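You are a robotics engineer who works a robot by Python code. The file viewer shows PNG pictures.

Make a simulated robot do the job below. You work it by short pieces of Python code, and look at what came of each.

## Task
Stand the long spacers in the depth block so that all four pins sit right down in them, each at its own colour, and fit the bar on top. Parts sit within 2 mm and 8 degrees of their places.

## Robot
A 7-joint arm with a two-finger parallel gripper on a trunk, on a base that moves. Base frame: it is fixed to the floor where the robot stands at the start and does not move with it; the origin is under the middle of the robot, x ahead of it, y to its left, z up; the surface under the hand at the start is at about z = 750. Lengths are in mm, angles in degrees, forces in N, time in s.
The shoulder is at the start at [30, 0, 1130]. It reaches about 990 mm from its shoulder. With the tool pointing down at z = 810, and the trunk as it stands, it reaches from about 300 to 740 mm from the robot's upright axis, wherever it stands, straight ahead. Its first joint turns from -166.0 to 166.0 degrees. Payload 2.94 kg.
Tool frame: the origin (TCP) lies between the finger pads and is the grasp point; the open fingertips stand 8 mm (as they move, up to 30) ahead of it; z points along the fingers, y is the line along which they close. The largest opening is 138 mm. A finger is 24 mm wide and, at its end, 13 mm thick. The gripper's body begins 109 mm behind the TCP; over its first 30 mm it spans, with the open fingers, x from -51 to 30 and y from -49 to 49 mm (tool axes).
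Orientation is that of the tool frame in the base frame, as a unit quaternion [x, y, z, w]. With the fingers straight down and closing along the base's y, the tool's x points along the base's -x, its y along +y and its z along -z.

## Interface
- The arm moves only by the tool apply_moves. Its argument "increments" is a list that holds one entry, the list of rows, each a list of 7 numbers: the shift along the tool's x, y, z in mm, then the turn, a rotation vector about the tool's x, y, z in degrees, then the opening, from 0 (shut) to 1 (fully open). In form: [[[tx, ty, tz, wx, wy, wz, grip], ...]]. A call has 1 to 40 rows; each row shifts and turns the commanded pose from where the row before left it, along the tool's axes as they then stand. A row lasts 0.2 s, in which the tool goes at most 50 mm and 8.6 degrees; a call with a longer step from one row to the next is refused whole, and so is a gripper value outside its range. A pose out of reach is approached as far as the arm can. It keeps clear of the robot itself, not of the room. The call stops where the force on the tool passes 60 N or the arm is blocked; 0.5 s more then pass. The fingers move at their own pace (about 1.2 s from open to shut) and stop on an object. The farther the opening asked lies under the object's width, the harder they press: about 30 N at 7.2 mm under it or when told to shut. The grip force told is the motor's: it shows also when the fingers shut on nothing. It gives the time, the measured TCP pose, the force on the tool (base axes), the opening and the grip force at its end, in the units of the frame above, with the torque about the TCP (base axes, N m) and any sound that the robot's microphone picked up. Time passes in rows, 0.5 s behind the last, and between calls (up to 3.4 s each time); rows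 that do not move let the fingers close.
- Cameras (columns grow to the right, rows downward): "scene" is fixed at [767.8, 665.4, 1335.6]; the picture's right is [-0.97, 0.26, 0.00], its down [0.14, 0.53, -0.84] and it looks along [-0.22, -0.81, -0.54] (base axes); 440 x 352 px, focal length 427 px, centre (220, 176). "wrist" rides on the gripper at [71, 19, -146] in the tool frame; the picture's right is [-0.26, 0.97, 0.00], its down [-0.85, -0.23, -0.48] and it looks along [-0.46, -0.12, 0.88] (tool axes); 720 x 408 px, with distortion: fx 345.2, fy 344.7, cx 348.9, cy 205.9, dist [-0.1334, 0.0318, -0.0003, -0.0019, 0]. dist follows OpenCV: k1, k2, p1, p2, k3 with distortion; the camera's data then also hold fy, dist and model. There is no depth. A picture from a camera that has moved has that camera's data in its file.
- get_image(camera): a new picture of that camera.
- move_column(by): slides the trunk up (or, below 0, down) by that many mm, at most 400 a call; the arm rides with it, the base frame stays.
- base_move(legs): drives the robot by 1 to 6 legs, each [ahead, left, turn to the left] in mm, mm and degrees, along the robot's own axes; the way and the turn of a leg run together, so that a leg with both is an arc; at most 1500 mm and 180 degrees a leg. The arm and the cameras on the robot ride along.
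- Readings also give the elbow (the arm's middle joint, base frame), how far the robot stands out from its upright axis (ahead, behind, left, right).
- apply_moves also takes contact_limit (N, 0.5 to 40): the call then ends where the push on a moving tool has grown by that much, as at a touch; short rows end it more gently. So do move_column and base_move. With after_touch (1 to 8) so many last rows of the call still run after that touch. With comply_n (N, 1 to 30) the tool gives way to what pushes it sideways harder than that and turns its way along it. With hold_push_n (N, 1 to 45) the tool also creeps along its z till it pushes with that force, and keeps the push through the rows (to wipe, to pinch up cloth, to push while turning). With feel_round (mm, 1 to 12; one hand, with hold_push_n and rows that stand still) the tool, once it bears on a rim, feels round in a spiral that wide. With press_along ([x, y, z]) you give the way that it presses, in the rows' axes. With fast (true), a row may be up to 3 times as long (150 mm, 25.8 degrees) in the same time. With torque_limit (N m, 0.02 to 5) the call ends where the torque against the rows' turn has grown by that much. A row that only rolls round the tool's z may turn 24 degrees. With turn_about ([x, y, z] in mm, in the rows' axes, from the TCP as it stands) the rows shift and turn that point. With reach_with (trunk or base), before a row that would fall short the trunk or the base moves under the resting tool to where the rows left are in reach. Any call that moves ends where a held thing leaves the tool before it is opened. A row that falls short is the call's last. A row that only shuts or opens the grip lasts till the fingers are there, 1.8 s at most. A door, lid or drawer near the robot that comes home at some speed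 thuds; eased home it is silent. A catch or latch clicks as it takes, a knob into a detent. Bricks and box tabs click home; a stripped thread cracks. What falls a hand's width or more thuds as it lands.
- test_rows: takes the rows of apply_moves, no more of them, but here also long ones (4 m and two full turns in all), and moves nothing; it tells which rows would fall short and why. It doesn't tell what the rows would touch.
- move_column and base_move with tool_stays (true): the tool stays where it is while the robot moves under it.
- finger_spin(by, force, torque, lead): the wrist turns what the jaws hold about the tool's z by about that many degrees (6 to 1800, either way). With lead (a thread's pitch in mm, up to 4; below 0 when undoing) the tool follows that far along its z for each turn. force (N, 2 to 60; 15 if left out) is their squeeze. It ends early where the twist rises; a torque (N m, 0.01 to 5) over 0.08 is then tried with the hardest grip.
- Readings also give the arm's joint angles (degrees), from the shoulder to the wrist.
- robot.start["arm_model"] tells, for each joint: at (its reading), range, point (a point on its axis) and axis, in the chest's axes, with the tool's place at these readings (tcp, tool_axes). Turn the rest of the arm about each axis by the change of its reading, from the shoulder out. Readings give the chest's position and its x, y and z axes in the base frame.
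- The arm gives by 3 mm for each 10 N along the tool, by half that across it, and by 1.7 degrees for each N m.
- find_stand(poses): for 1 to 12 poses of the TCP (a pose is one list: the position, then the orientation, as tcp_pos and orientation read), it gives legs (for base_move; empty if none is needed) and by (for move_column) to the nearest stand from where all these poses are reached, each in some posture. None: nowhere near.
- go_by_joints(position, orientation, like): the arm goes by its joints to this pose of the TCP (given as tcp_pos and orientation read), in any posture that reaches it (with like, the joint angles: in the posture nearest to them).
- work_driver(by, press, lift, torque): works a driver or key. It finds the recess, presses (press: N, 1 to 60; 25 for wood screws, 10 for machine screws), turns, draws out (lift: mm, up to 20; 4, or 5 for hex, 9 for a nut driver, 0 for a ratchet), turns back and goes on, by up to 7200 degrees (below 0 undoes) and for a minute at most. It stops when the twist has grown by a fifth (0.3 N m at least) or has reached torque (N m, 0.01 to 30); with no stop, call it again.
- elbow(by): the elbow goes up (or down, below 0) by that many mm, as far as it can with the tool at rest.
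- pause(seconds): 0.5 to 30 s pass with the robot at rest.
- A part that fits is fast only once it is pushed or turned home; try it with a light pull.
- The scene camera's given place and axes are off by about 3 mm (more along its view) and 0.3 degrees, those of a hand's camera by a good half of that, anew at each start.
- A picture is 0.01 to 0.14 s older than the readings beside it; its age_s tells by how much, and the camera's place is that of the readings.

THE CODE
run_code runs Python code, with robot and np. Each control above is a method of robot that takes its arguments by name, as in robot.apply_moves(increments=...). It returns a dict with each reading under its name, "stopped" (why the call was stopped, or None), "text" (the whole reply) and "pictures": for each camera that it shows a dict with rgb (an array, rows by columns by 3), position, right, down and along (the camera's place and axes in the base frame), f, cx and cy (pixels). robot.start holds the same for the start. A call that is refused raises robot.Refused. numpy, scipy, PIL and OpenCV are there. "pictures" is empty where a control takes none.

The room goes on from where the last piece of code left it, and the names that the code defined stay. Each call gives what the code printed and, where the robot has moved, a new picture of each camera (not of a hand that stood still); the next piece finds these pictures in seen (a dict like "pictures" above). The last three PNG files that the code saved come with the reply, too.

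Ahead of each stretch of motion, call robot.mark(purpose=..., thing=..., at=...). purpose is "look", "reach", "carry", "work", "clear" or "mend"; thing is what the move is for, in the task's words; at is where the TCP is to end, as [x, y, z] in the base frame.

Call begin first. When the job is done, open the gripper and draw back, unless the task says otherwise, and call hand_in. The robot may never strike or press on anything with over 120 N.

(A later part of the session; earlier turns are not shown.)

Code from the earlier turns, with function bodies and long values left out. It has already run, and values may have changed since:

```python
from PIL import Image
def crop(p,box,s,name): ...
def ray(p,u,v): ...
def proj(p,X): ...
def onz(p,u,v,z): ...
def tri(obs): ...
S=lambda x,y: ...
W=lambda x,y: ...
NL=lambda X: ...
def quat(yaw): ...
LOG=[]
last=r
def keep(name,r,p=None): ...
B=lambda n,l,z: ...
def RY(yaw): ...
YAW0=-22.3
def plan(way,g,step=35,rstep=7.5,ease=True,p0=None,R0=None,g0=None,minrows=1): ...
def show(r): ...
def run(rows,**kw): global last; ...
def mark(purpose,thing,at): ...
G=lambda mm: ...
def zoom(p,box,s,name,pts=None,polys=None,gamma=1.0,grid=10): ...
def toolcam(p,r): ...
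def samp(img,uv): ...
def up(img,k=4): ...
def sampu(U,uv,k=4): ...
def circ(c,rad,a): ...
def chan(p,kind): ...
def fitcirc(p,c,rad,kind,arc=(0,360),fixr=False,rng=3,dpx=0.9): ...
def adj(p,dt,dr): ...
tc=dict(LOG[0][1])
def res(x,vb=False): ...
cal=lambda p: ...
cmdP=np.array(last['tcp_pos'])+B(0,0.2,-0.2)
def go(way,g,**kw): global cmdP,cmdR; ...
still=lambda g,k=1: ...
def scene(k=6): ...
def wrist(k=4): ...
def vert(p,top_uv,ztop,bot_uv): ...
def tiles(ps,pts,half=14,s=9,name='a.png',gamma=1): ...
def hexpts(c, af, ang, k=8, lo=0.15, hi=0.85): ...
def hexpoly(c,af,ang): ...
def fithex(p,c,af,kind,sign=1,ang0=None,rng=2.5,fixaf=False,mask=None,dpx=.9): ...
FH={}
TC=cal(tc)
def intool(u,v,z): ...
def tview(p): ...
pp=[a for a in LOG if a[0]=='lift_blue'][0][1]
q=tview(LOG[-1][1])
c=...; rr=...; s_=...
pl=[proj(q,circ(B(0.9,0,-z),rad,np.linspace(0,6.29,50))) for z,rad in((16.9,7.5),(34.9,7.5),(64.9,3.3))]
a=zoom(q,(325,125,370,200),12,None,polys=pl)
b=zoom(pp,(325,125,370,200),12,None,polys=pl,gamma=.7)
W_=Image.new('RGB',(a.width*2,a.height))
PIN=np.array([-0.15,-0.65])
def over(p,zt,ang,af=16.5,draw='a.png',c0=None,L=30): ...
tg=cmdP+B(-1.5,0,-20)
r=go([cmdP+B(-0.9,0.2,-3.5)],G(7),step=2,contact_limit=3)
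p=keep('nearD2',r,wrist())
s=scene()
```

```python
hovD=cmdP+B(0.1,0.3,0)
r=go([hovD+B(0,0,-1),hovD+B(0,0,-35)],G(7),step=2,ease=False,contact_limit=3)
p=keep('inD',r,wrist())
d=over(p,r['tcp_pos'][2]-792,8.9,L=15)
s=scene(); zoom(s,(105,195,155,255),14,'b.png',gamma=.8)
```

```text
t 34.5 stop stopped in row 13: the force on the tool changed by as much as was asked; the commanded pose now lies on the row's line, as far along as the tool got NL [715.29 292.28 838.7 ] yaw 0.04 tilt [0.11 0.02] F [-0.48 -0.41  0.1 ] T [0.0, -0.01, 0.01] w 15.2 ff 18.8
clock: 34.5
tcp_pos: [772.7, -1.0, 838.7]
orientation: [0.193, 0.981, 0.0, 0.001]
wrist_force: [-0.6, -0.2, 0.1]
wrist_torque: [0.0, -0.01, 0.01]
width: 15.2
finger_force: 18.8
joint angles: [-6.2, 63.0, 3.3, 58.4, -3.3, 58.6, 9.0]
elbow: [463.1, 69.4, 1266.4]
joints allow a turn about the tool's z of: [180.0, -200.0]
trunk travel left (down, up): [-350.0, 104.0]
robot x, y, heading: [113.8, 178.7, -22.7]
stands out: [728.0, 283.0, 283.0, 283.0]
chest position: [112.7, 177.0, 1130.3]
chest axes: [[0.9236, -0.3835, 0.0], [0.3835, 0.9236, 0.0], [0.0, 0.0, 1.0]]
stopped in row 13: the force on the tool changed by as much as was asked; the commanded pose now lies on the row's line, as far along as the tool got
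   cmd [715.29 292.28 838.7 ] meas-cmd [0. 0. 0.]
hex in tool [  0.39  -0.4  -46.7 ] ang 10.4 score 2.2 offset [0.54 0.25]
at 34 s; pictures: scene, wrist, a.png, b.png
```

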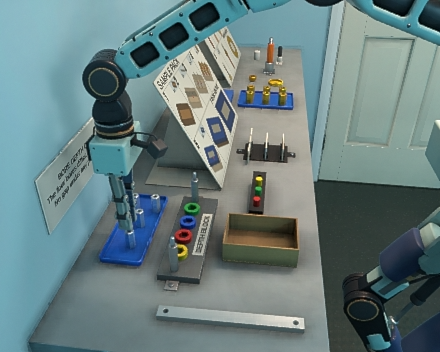

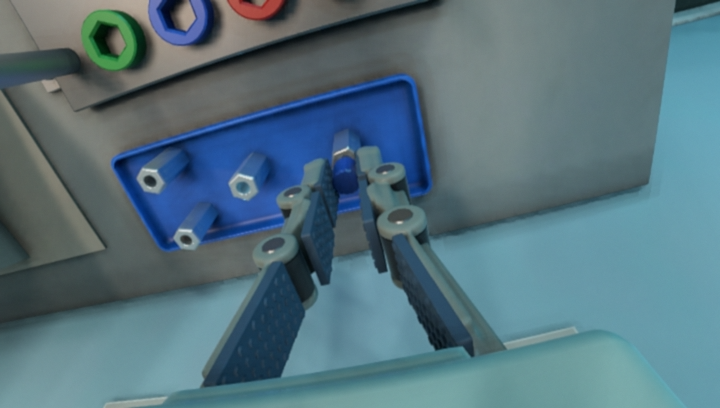

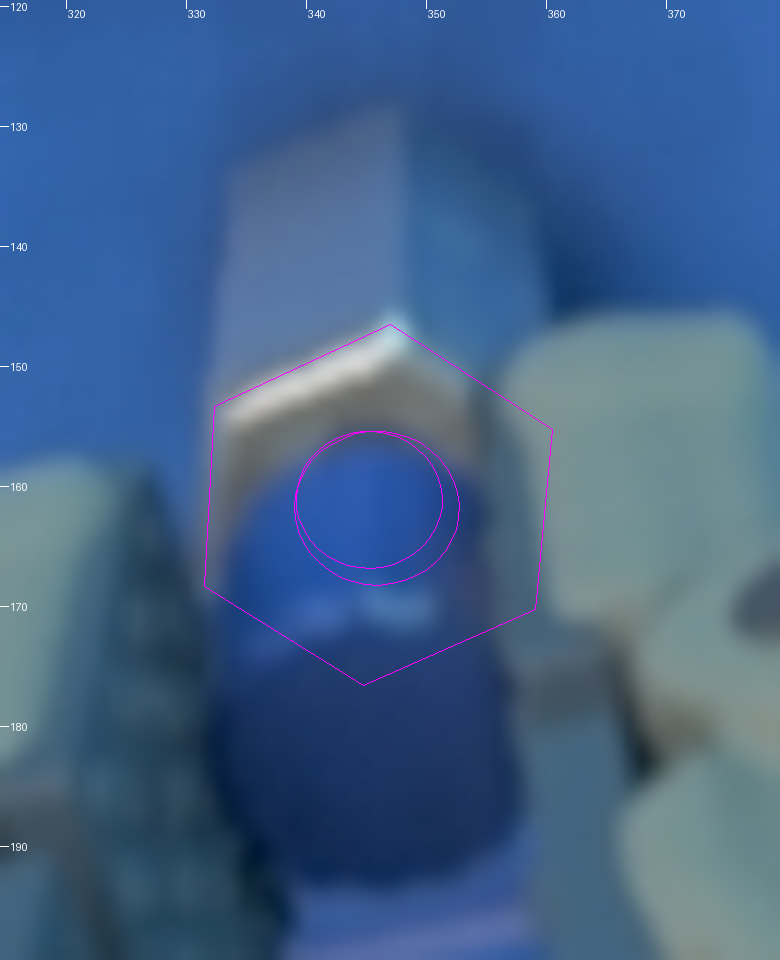

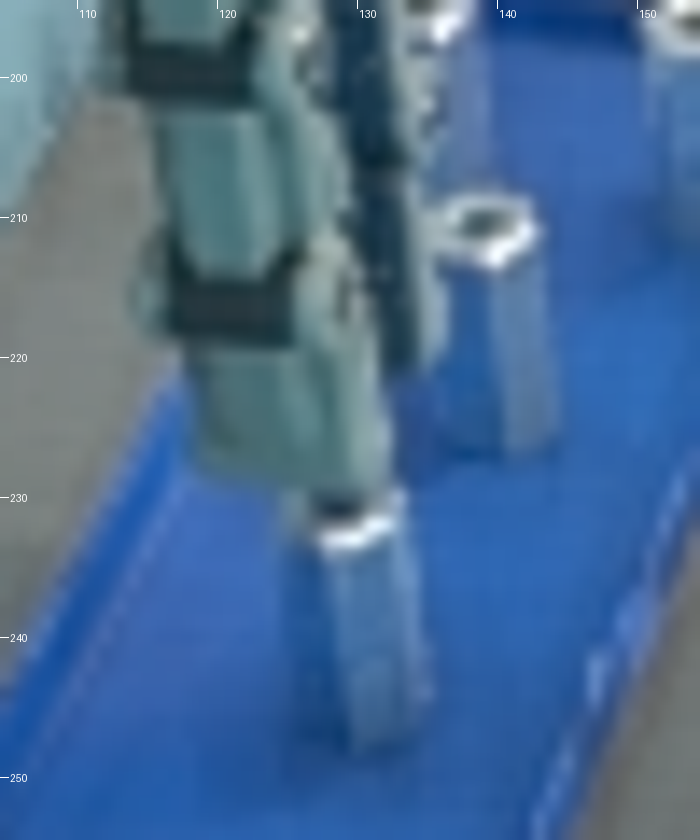

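```python
cmdP=np.array([hovD[0],hovD[1],838.3])
tg=cmdP+B(0,0,30)
mark('work','blue pin (draw it out of the first spacer)',tg)
r=go([tg],G(7),step=7)
p=keep('outD',r,wrist())
d=over(p,r['tcp_pos'][2]-792,8.9)
q=tview(p); zt=r['tcp_pos'][2]-792; REL={}
for k in 'ABCD':
    c0=FH[k][0]-FH['D'][0]; c0[2]=-zt
    c,rb,sb=fitcirc(q,c0,4.05,'-lum',rng=2,arc=(0,360) if k!='D' else (100,260),fixr=True); REL[k]=NL(c); print(k,NL(c),sb)
```

```text
t 36.0 stop None NL [714.43 290.95 869.9 ] yaw 0.04 tilt [0.11 0.02] F [ 0.11 -0.28 -0.9 ] T [0.04, -0.04, 0.02] w 15.2 ff 19.5
   cmd [714.7 289.5 868.3] meas-cmd [-0.27  1.45  1.6 ]
hex in tool [ -0.36  -1.05 -77.9 ] ang 8.1 score 5.4 offset [-0.21 -0.4 ]
A [ -22.  -123.5  -77.9] 9.449445724487305
B [  24.39 -121.85  -77.9 ] 8.317940711975098
C [ -1.64 -67.06 -77.9 ] 6.504606246948242
D [ -0.4   -0.97 -77.9 ] 7.275887489318848
at 36 s; pictures: scene, wrist, a.png
```

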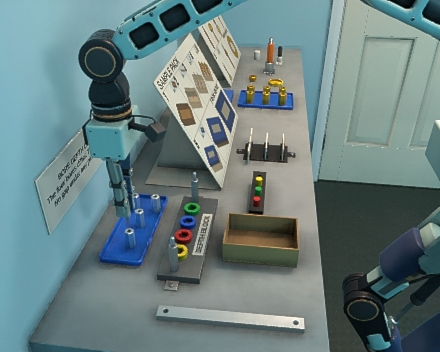

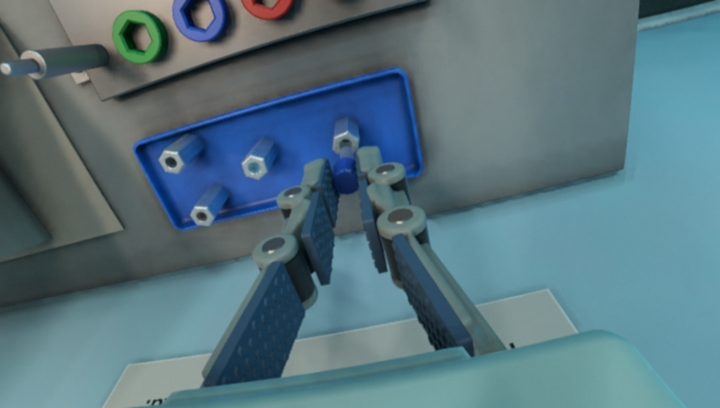

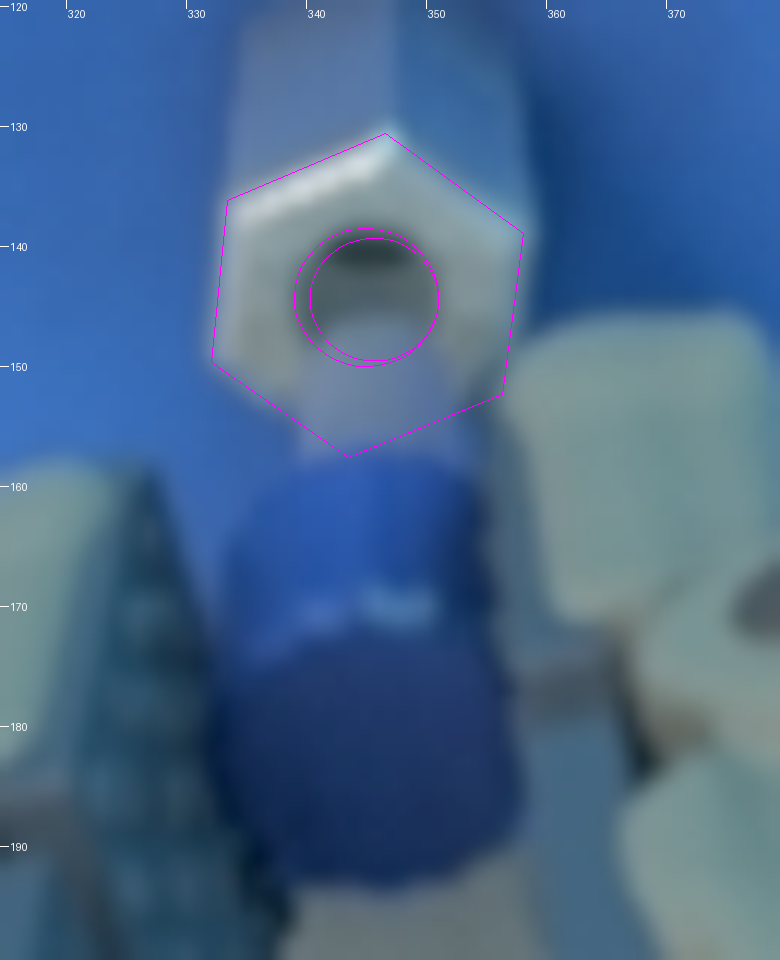

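```python
hovA=cmdP+B(REL['A'][0]-PIN[0],REL['A'][1]-PIN[1],0); hovA[2]=861
mark('work','blue pin (sound the second spacer)',hovA+B(0,0,-34))
r=go([cmdP+B(-3,-15,4),hovA+B(2,10,11),hovA+B(0,0,7),hovA],G(7),step=20)
p=keep('nearA',r,wrist())
d=over(p,r['tcp_pos'][2]-792,-25.9)
```

```text
t 38.0 stop None NL [690.48 168.29 861.8 ] yaw 0.15 tilt [0.11 0.02] F [ 0.22 -0.02  0.4 ] T [0.01, 0.02, 0.02] w 15.2 ff 18.9
   cmd [692.85 166.65 861.  ] meas-cmd [-2.37  1.64  0.8 ]
hex in tool [  1.8   1.4 -69.8] ang -28.9 score 4.3 offset [1.95 2.05]
at 38 s; pictures: scene, wrist, a.png
```

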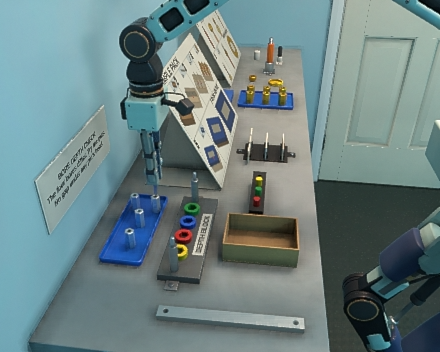

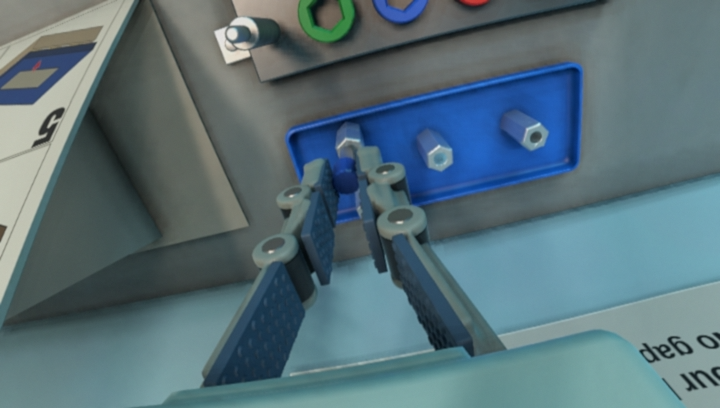

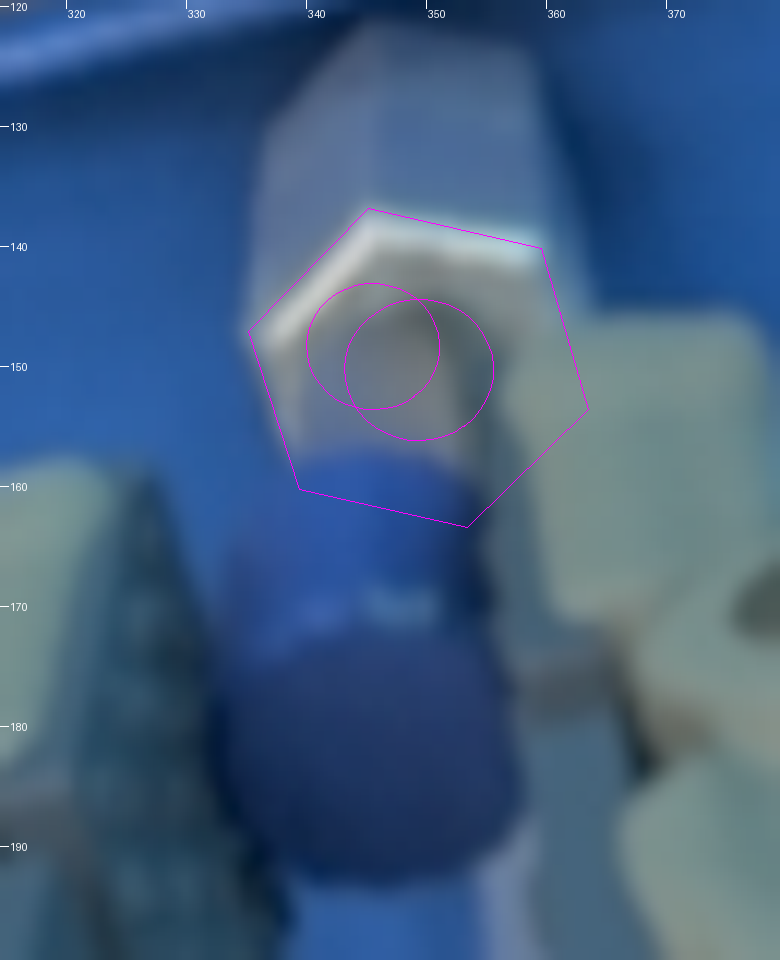

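```python
def rel(p,zt,ref,keys):
    q=tview(p); out=[]
    for k in keys:
        c0=B(*(REL[k]-REL[ref])[:2],-zt)
        c,a,af,s_=fithex(q,c0,16.5,'red',ang0=FH[k][1],rng=3.5)
        cb,rb,sb=fitcirc(q,c,4.05,'-lum',rng=1,fixr=True)
        e=NL(cb)[:2]-(REL[k]-REL[ref])[:2]-PIN; out.append(e); print('  via',k,NL(cb),'offset',e,round(a,1),round(sb,1))
    return out
rel(p,last['tcp_pos'][2]-792,'A','CD')
r=go([cmdP+B(1.9,1.8,-2.5)],G(7),step=2,contact_limit=3)
p=keep('nearA2',r,wrist())
d=over(p,r['tcp_pos'][2]-792,-25.9)
rel(p,last['tcp_pos'][2]-792,'A','CD')
```

```text
via C [ 22.51  57.67 -69.8 ] offset [2.31 1.88] -33.5 5.0
  via D [ 23.85 123.72 -69.8 ] offset [2.4  1.84] 10.0 8.2
t 39.2 stop None NL [694.57 169.65 858.8 ] yaw 0.04 tilt [0.11 0.02] F [-0.37 -0.15 -0.4 ] T [-0.01, -0.01, -0.05] w 15.2 ff 19.2
   cmd [694.75 168.45 858.5 ] meas-cmd [-0.18  1.2   0.3 ]
hex in tool [ -0.66  -0.31 -66.8 ] ang -25.3 score 4.6 offset [-0.51  0.34]
  via C [ 20.05  55.64 -66.8 ] offset [-0.16 -0.15] -33.8 5.2
  via D [ 21.3  121.61 -66.8 ] offset [-0.15 -0.27] 10.1 8.0
at 39 s; pictures: scene, wrist, a.png
```

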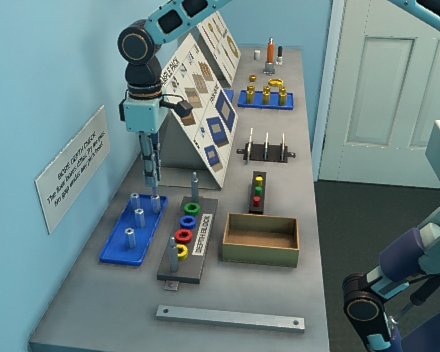

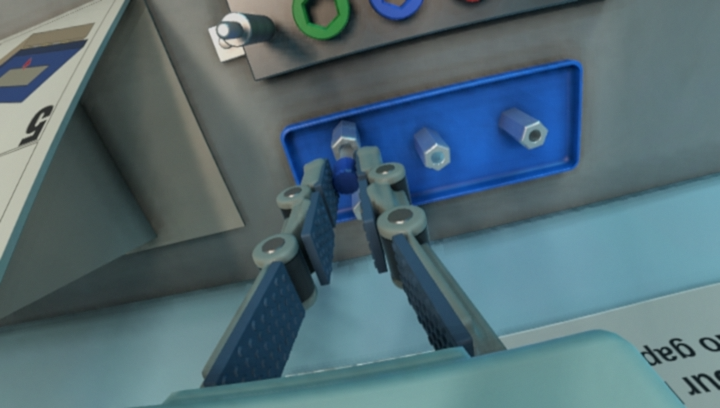

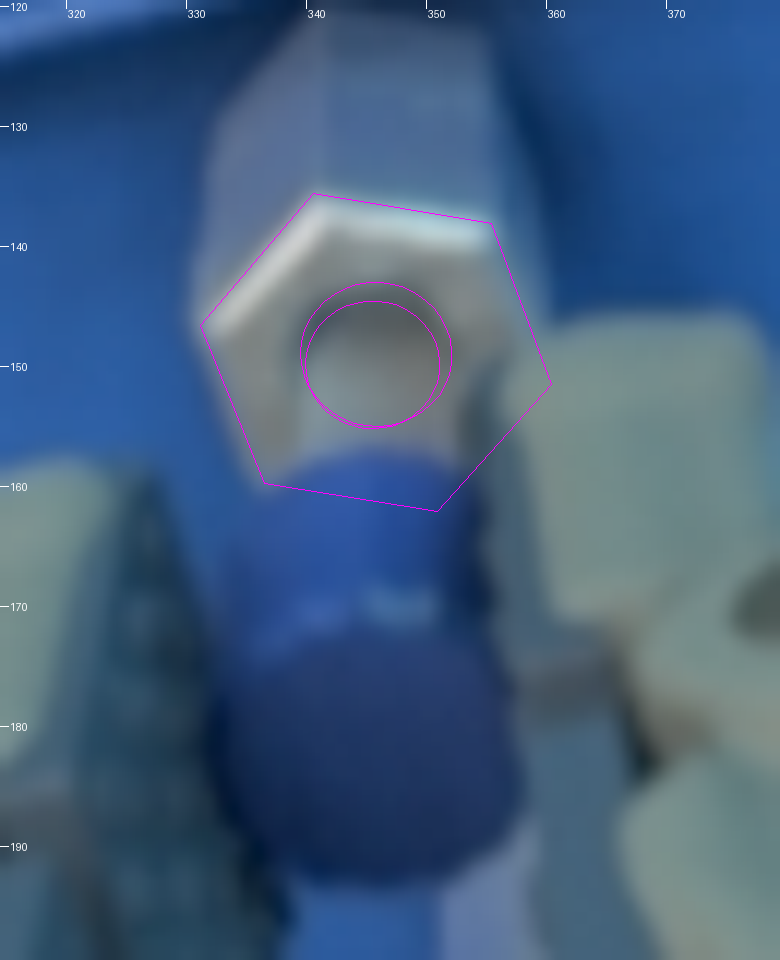

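```python
hovA=cmdP+B(-0.2,0,0)
r=go([hovA+B(0,0,-1),hovA+B(0,0,-35)],G(7),step=2,ease=False,contact_limit=3)
if r['stopped']: cmdP=np.array([hovA[0],hovA[1],r['tcp_pos'][2]-.5])
p=keep('inA',r,wrist())
d=over(p,r['tcp_pos'][2]-792,-25.9,L=15)
s=scene(); zoom(s,(130,165,180,225),14,'b.png',gamma=.8)
print('depth',792-(r['tcp_pos'][2]-64.9))
```

```text
t 43.6 stop stopped in row 18: the force on the tool changed by as much as was asked; the commanded pose now lies on the row's line, as far along as the tool got NL [694.52 171.36 827.9 ] yaw 0.04 tilt [0.11 0.02] F [-0.52 -0.32 -0.2 ] T [-0.01, 0.02, 0.0] w 15.2 ff 19.3
clock: 43.6
tcp_pos: [707.6, -105.0, 827.9]
orientation: [0.193, 0.981, 0.0, 0.001]
wrist_force: [-0.6, -0.1, -0.2]
wrist_torque: [-0.01, 0.02, 0.0]
width: 15.2
finger_force: 19.3
joint angles: [4.7, 59.8, 3.0, 67.1, -3.1, 53.1, -1.6]
elbow: [432.0, 20.4, 1279.0]
joints allow a turn about the tool's z of: [200.0, -190.0]
trunk travel left (down, up): [-350.0, 104.0]
robot x, y, heading: [113.8, 178.7, -22.7]
stands out: [709.0, 283.0, 283.0, 283.0]
chest position: [112.8, 177.0, 1130.3]
chest axes: [[0.9236, -0.3835, 0.0], [0.3835, 0.9236, 0.0], [0.0, 0.0, 1.0]]
stopped in row 18: the force on the tool changed by as much as was asked; the commanded pose now lies on the row's line, as far along as the tool got
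   cmd [694.52 171.36 827.9 ] meas-cmd [0. 0. 0.]
hex in tool [ -2.45   0.68 -35.9 ] ang -22.9 score 0.7 offset [-2.3   1.33]
depth 29.0
at 44 s; pictures: scene, wrist, a.png, b.png
```

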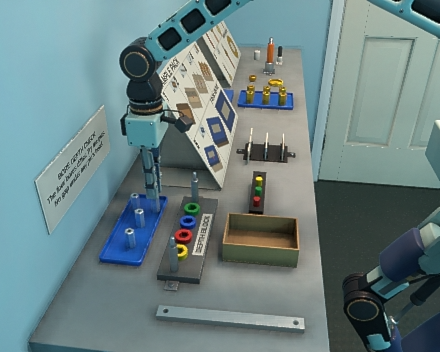

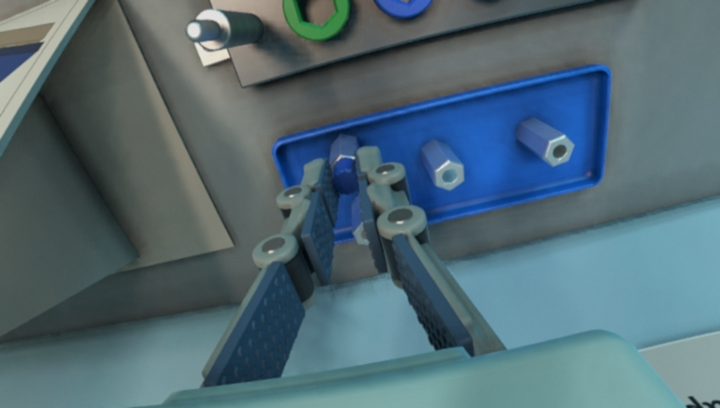

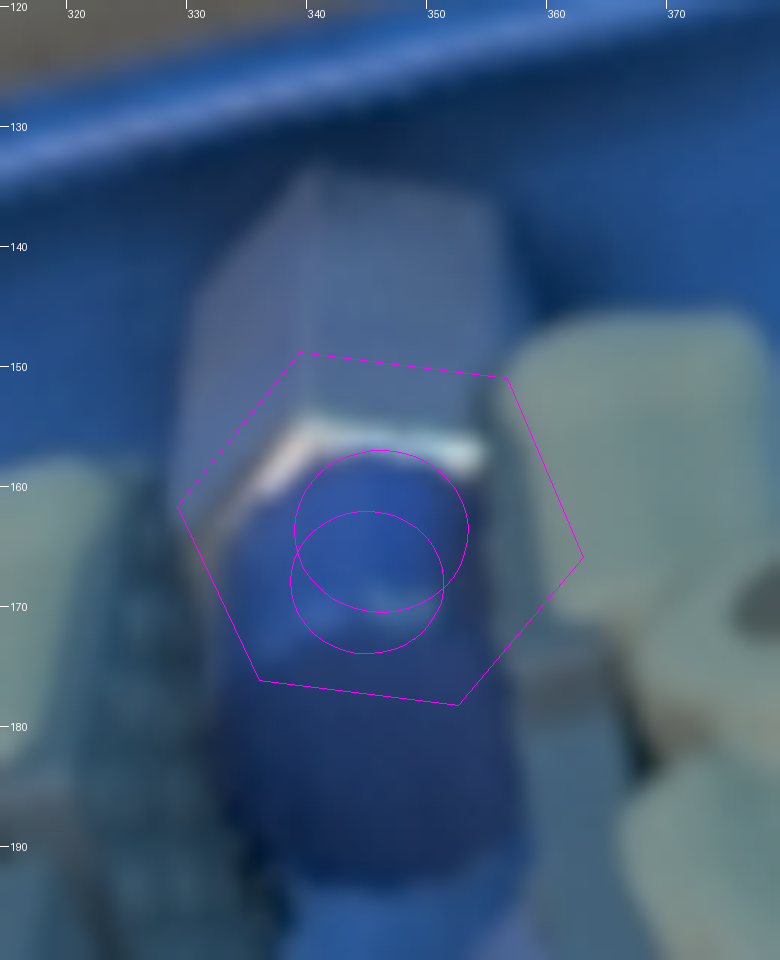

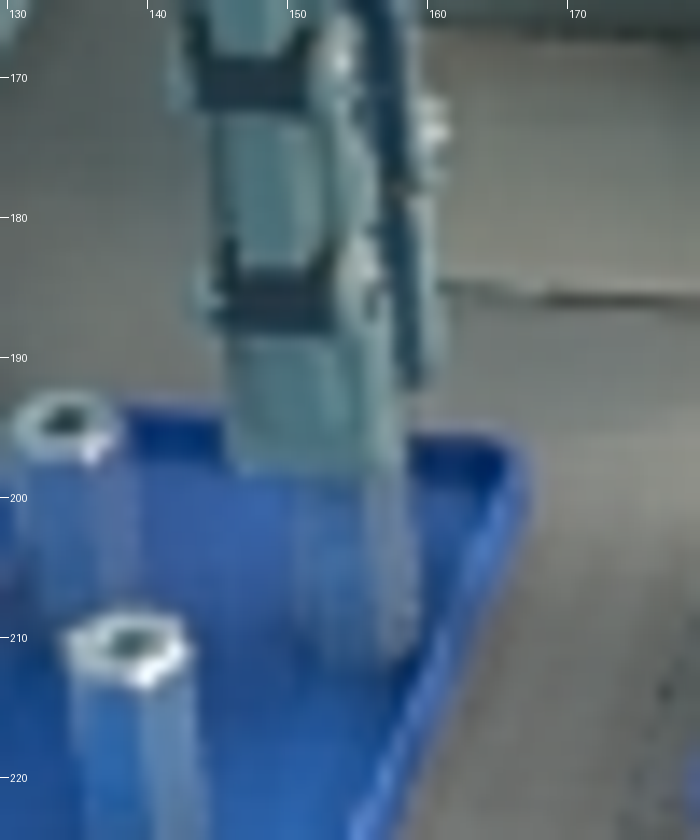

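```python
SO={'green':B(610,176,776.7),'blue':B(610,222,776.7),'red':B(610.5,268,776.7),'yellow':B(611,314,776.7)}
V={a[0]:a for a in LOG}
vis={'at_green':['blue','red','yellow'],'lift_green':['blue','red','yellow'],'at_yellow':list(SO),'lift_yellow':list(SO),'lift_blue':list(SO),'nearD':['green'],'inD':['green'],'overD':['green'],'lift_red':['red','yellow'],'at_red':['red','yellow'],'at_blue':['green','blue','red']}
HS={k:[] for k in SO}
for nm,ks in vis.items():
    p=cal(V[nm][1])
    for k in ks:
        c,rr,s1=fitcirc(p,SO[k],17,k,rng=3)
        c2,a,af,s_=fithex(p,c,18,k,sign=-1,rng=1)
        HS[k].append((nm,c,c2,a,af)); print(nm,k,NL(c),round(rr,1),'hex',NL(c2),round(a,1),round(af,2),round(s_,1))
p=cal(V['lift_yellow'][1])
zoom(p,(460,195,670,290),7,'a.png',polys=[proj(p,hexpoly(h[2],h[4],h[3])) for k in SO for h in HS[k] if h[0]=='lift_yellow'])
p=cal(V['inD'][1])
zoom(p,(70,0,300,90),6,'b.png',polys=[proj(p,hexpoly(h[2],h[4],h[3])) for k in SO for h in HS[k] if h[0]=='inD'])
```

```text
at_green blue [609.81 222.95 776.7 ] 17.1 hex [609.15 222.63 776.7 ] -31.1 17.57 7.9
at_green red [610.07 268.94 776.7 ] 17.2 hex [609.43 268.52 776.7 ] -29.6 17.33 8.6
at_green yellow [610.3  314.91 776.7 ] 17.2 hex [609.73 314.42 776.7 ] -29.8 17.27 9.4
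lift_green blue [609.49 222.76 776.7 ] 16.9 hex [609.06 222.69 776.7 ] -31.4 17.78 7.6
lift_green red [609.66 268.6  776.7 ] 17.1 hex [609.21 268.16 776.7 ] -29.3 17.42 8.3
lift_green yellow [609.83 314.45 776.7 ] 17.1 hex [609.36 314.07 776.7 ] -28.3 17.25 9.4
at_yellow green [608.66 177.   776.7 ] 16.9 hex [608.12 176.64 776.7 ] -30.2 17.26 7.6
at_yellow blue [608.8  222.79 776.7 ] 17.0 hex [608.29 222.29 776.7 ] -30.5 17.13 8.5
at_yellow red [609.04 268.32 776.7 ] 17.1 hex [608.41 267.86 776.7 ] -30.2 17.14 8.9
at_yellow yellow [609.25 314.04 776.7 ] 17.1 hex [608.59 313.47 776.7 ] -29.9 16.91 9.9
lift_yellow green [610.98 176.2  776.7 ] 17.0 hex [610.51 176.01 776.7 ] -32.3 17.71 7.5
lift_yellow blue [611.02 222.19 776.7 ] 17.0 hex [610.61 221.99 776.7 ] -30.5 17.53 8.3
lift_yellow red [611.34 268.14 776.7 ] 17.1 hex [610.9  267.58 776.7 ] -29.9 17.33 8.9
lift_yellow yellow [611.54 314.05 776.7 ] 17.2 hex [611.08 313.65 776.7 ] -30.5 17.19 9.7
lift_blue green [609.8  175.08 776.7 ] 16.8 hex [609.26 174.6  776.7 ] -31.0 17.23 7.7
lift_blue blue [609.94 220.72 776.7 ] 16.8 hex [609.58 220.14 776.7 ] -29.9 17.12 8.5
lift_blue red [610.32 266.05 776.7 ] 17.0 hex [609.87 265.54 776.7 ] -29.1 17.01 8.8
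lift_blue yellow [610.71 311.55 776.7 ] 17.0 hex [610.17 311.07 776.7 ] -31.3 16.9 9.8
nearD green [611.42 176.4  776.7 ] 16.2 hex [611.26 177.16 776.7 ] -29.6 18.66 7.1
inD green [608.58 177.78 776.7 ] 16.9 hex [609.79 179.37 776.7 ] -30.7 18.43 7.2
overD green [611.16 176.69 776.7 ] 16.0 hex [611.09 177.6  776.7 ] -28.8 18.8 7.1
lift_red red [611.52 267.71 776.7 ] 17.1 hex [610.93 267.59 776.7 ] -30.4 17.72 7.8
lift_red yellow [611.68 313.88 776.7 ] 17.2 hex [611.2 313.6 776.7] -31.9 17.2 9.3
at_red red [609.31 268.1  776.7 ] 17.1 hex [608.62 267.83 776.7 ] -29.6 17.15 8.3
at_red yellow [609.39 313.81 776.7 ] 17.1 hex [608.82 313.38 776.7 ] -31.1 17.25 9.6
at_blue green [609.88 175.81 776.7 ] 17.0 hex [609.4  175.42 776.7 ] -32.5 17.26 7.9
at_blue blue [610.11 221.6  776.7 ] 17.1 hex [609.57 221.19 776.7 ] -30.3 17.19 8.5
at_blue red [610.46 267.28 776.7 ] 17.1 hex [609.9  266.69 776.7 ] -30.1 17.0 8.8
at 44 s; pictures: a.png, b.png
```

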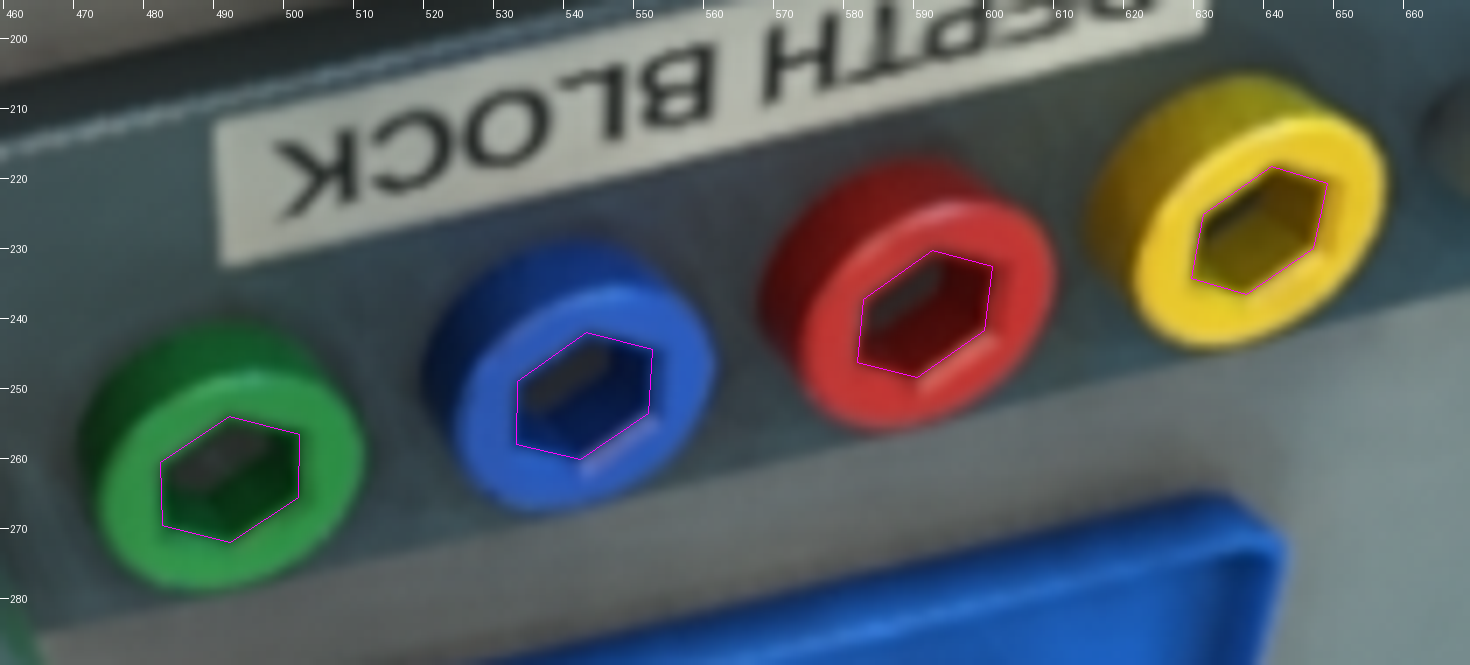

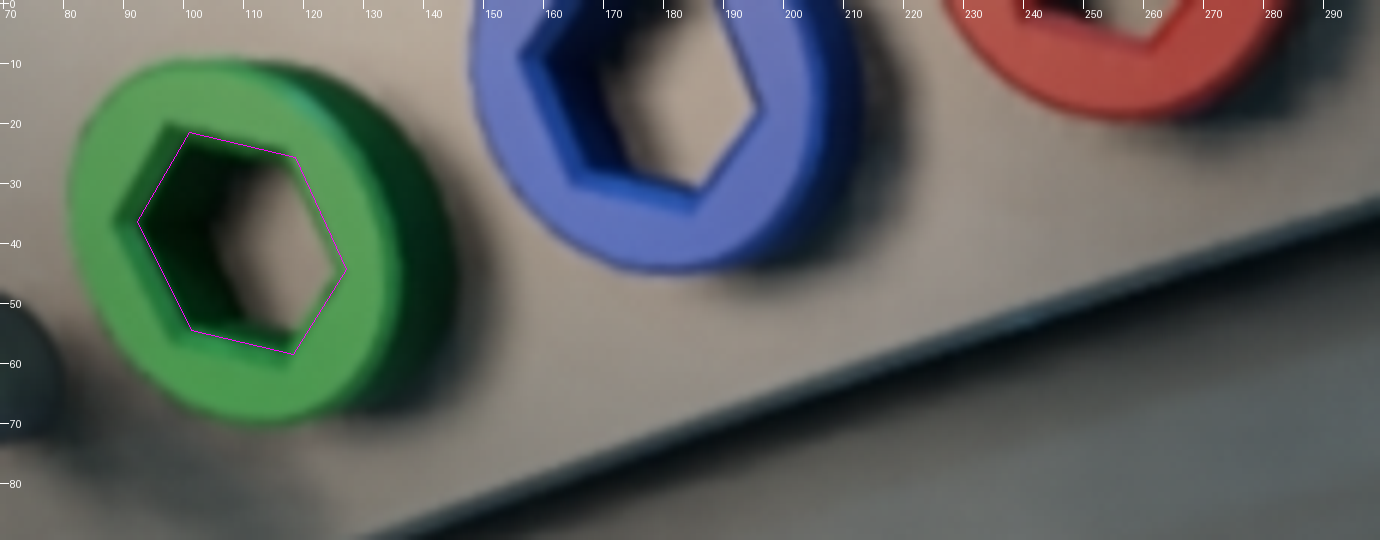

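```python
pp=V['inD'][1]
zoom(pp,(235,135,445,290),6,'a.png')
p1=cal(V['above_red'][1]);p2=cal(V['overD'][1]);p3=cal(V['nearA2'][1]);p4=cal(V['lift_green'][1])
W_=Image.new('RGB',(1400,1000))
W_.paste(zoom(p1,(570,210,660,290),7,None),(0,0));W_.paste(zoom(p1,(340,295,390,355),7,None),(640,0));W_.paste(zoom(p3,(205,5,260,55),7,None),(1000,0))
W_.paste(zoom(p2,(10,30,130,85),7,None),(0,580));W_.paste(zoom(p4,(650,230,720,290),7,None),(860,560));W_.save('b.png')
```

```text
at 44 s; pictures: a.png, b.png
```

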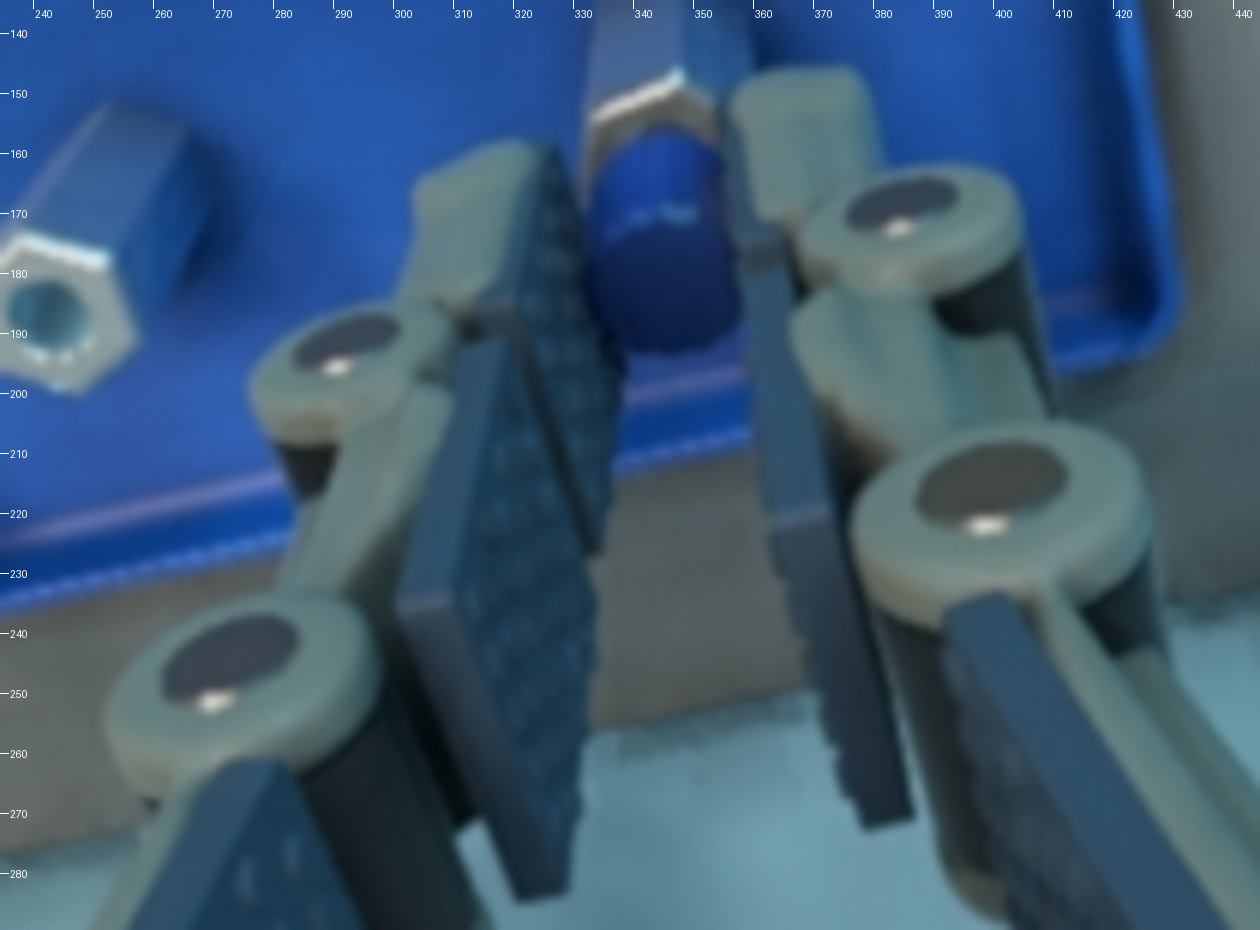

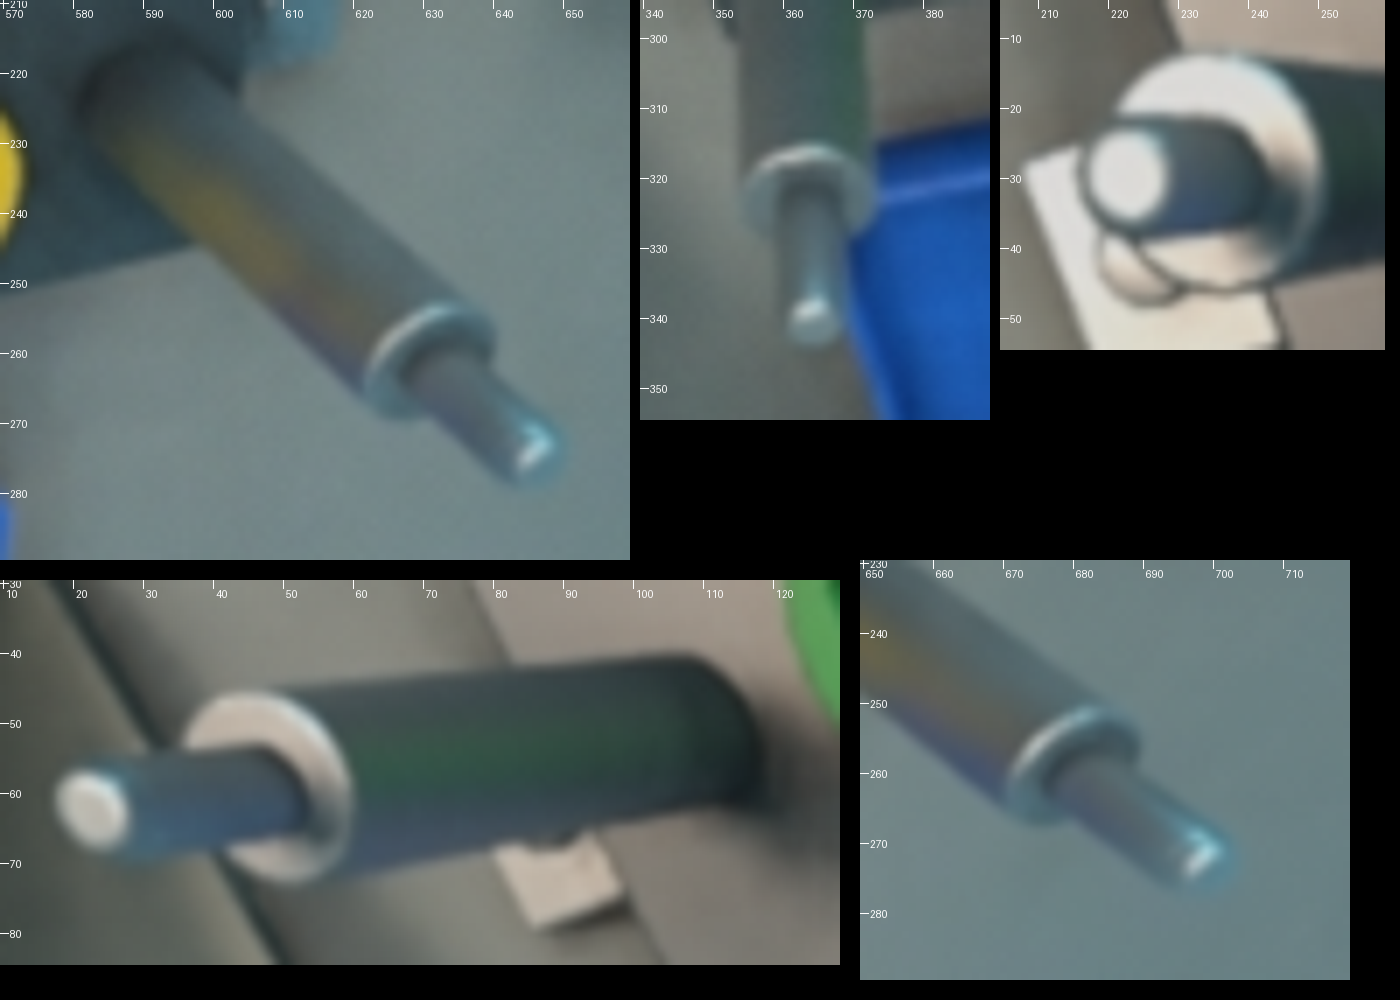

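```python
def onx(u,v,x):
    o,d=ray(TC,u,v);return o+d*(x-o[0])/d[0]
for x in (12,14,16):
    print(x,'h1',onx(385,168,x),onx(292.3,191.3,x),'edge',onx(404.5,168,x-1.5),onx(275.5,199,x-1.5),'h2',onx(399.8,215.3,x),onx(273,244,x),'edge',onx(426,218,x-1.5),onx(252,255,x-1.5))
print('tip outer',onx(378.5,146,11),onx(303.5,165,11))
X,e=tri([(p1,364,340.5),(p2,22.7,62.3),(p3,222.8,29.5)]);print('post1 top',NL(X),e); POST1=X
X,e=tri([(p1,363.7,322.3),(p2,47.5,59),(p3,235.3,29)]);print('post1 shoulder',NL(X),e); SH=X[2]
print('post2',NL(onz(p1,646,274.5,POST1[2])),NL(onz(p4,698.5,272.3,POST1[2])),NL(onz(p1,629,261,SH)),NL(onz(p4,680,258.7,SH)))
print(fitcirc(p3,X,8,'lum',rng=1)[1], fitcirc(p3,POST1,2.5,'lum',rng=1)[1])
for z in (760,762,764,766): print(z,proj(p2,circ([X[0],X[1],z],8,np.linspace(0,6.28,50)))[:,0].max())
```

```text
12 h1 [12.   21.01 -6.04] [ 12.   -21.48  -5.99] edge [10.5  29.11 -7.66] [ 10.5  -30.1   -6.29] h2 [ 12.    22.04 -47.48] [ 12.   -22.33 -46.99] edge [ 10.5   29.94 -50.35] [ 10.5  -30.51 -48.58]
14 h1 [ 14.    21.01 -10.78] [ 14.   -20.03 -10.73] edge [ 12.5   28.84 -12.22] [ 12.5 -28.4 -10.9] h2 [ 14.   22.  -50.8] [ 14.   -20.85 -50.33] edge [ 12.5   29.64 -53.49] [ 12.5  -28.8  -51.79]
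16 h1 [ 16.    21.   -15.52] [ 16.   -18.58 -15.47] edge [ 14.5   28.56 -16.79] [ 14.5  -26.7  -15.51] h2 [ 16.    21.96 -54.12] [ 16.   -19.38 -53.67] edge [ 14.5   29.34 -56.64] [ 14.5  -27.09 -54.99]
tip outer [11.   20.49 26.95] [ 11.   -20.66  27.7 ]
post1 top [610.43 136.54 841.56] [0.91, 0.37, 0.73]
post1 shoulder [610.45 136.72 823.65] [0.62, 0.33, 0.74]
post2 [610.38 351.41 841.56] [608.39 352.61 841.56] [611.25 350.61 823.65] [609.81 353.79 823.65]
7.4926316341025085 2.4690417248939784
760 121.91785644358433
762 120.38615982624552
764 118.83418897488218
766 117.26153400966297
at 44 s; pictures: none, as the robot has not moved
```

```python
tg=cmdP.copy(); tg[2]=805.5
mark('reach','long spacer with the blue pin',tg)
r=go([(tg,RY(YAW0+4.5))],G(27),step=8,pre=still(G(27)))
p=keep('atA',r,wrist())
q=tview(p); zt=r['tcp_pos'][2]-792
zoom(q,(300,130,400,230),10,'a.png',gamma=.8,polys=[proj(q,hexpoly(B(PIN[0],PIN[1],-zt),16,-30)),proj(q,hexpoly(B(PIN[0],PIN[1],-zt-40),16,-30)),proj(q,circ(B(PIN[0],PIN[1],-zt+18),7.5,np.linspace(0,6.29,40)))])
print(NL(fitcirc(q,B(0,0,-zt+18),7.4,'blue',rng=2)[0]))
```

```text
t 45.4 stop None NL [694.03 170.72 803.8 ] yaw 4.81 tilt [-0.14  0.08] F [ 0.13 -0.05 -0.1 ] T [-0.01, 0.01, -0.02] w 27.1 ff 0.1
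   cmd [694.55 168.45 805.5 ] meas-cmd [-0.53  2.27 -1.7 ]
[-0.99 -0.11  6.2 ]
at 45 s; pictures: scene, wrist, a.png
```

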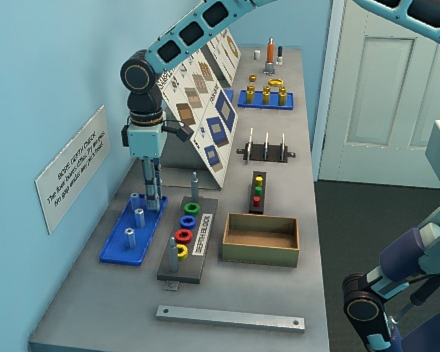

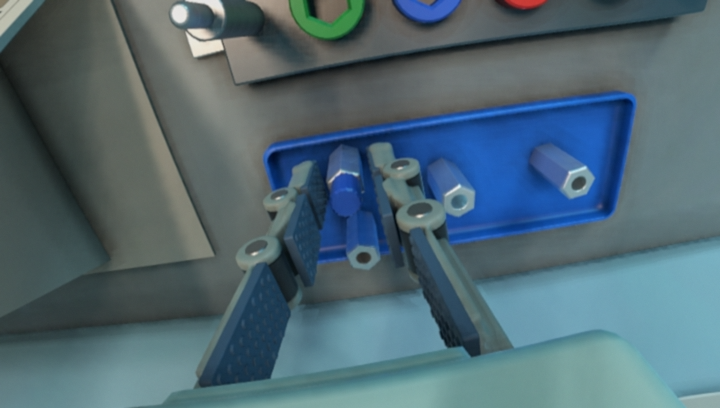

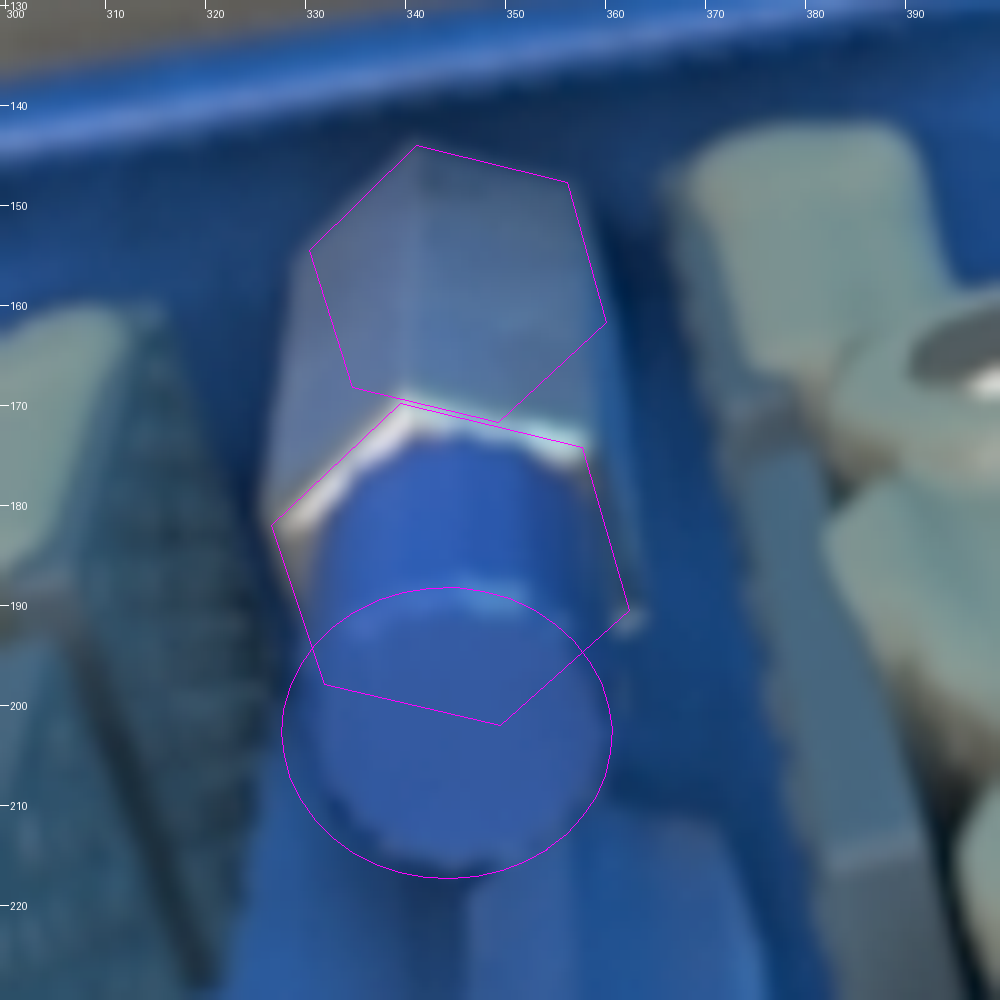

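```python
r=go([cmdP+B(0,0,0.01)],G(9),post=still(G(9)))
keep('gripA',r)
gz=r['tcp_pos'][2]
assert 13<r['width']<19
tg=B(610.3,222,838)
mark('carry','long spacer with the blue pin (to the blue socket)',tg+B(0,0,-20))
r=go([cmdP+B(0,0,22),(cmdP+B(-12,8,42),RY(YAW0+4)),(tg+B(14,-8,10),RY(YAW0-.3)),(tg+B(0,0,5),RY(YAW0-.3)),(tg,RY(YAW0-.3))],G(9),step=17)
p=keep('overBlue',r,wrist())
q=tview(p)
zoom(q,(300,110,400,230),9,'a.png',gamma=.8,polys=[proj(q,hexpoly(B(PIN[0],PIN[1],-12.3),16.5,-30)),proj(q,hexpoly(B(PIN[0],PIN[1],-52.3),16.5,-30))])
```

```text
t 46.1 stop None NL [694.03 170.72 803.8 ] yaw 4.81 tilt [-0.14  0.08] F [-0.74  0.23 -0.4 ] T [0.03, -0.03, 0.03] w 17.2 ff 20.0
   cmd [694.55 168.45 805.51] meas-cmd [-0.53  2.27 -1.71]
t 48.5 stop None NL [610.58 222.64 834.6 ] yaw -0.19 tilt [0. 0.] F [-0.2 -0.3 -0.4] T [0.01, 0.03, -0.03] w 17.2 ff 20.1
   cmd [610.3 222.  838. ] meas-cmd [ 0.28  0.64 -3.4 ]
at 49 s; pictures: scene, wrist, a.png
```

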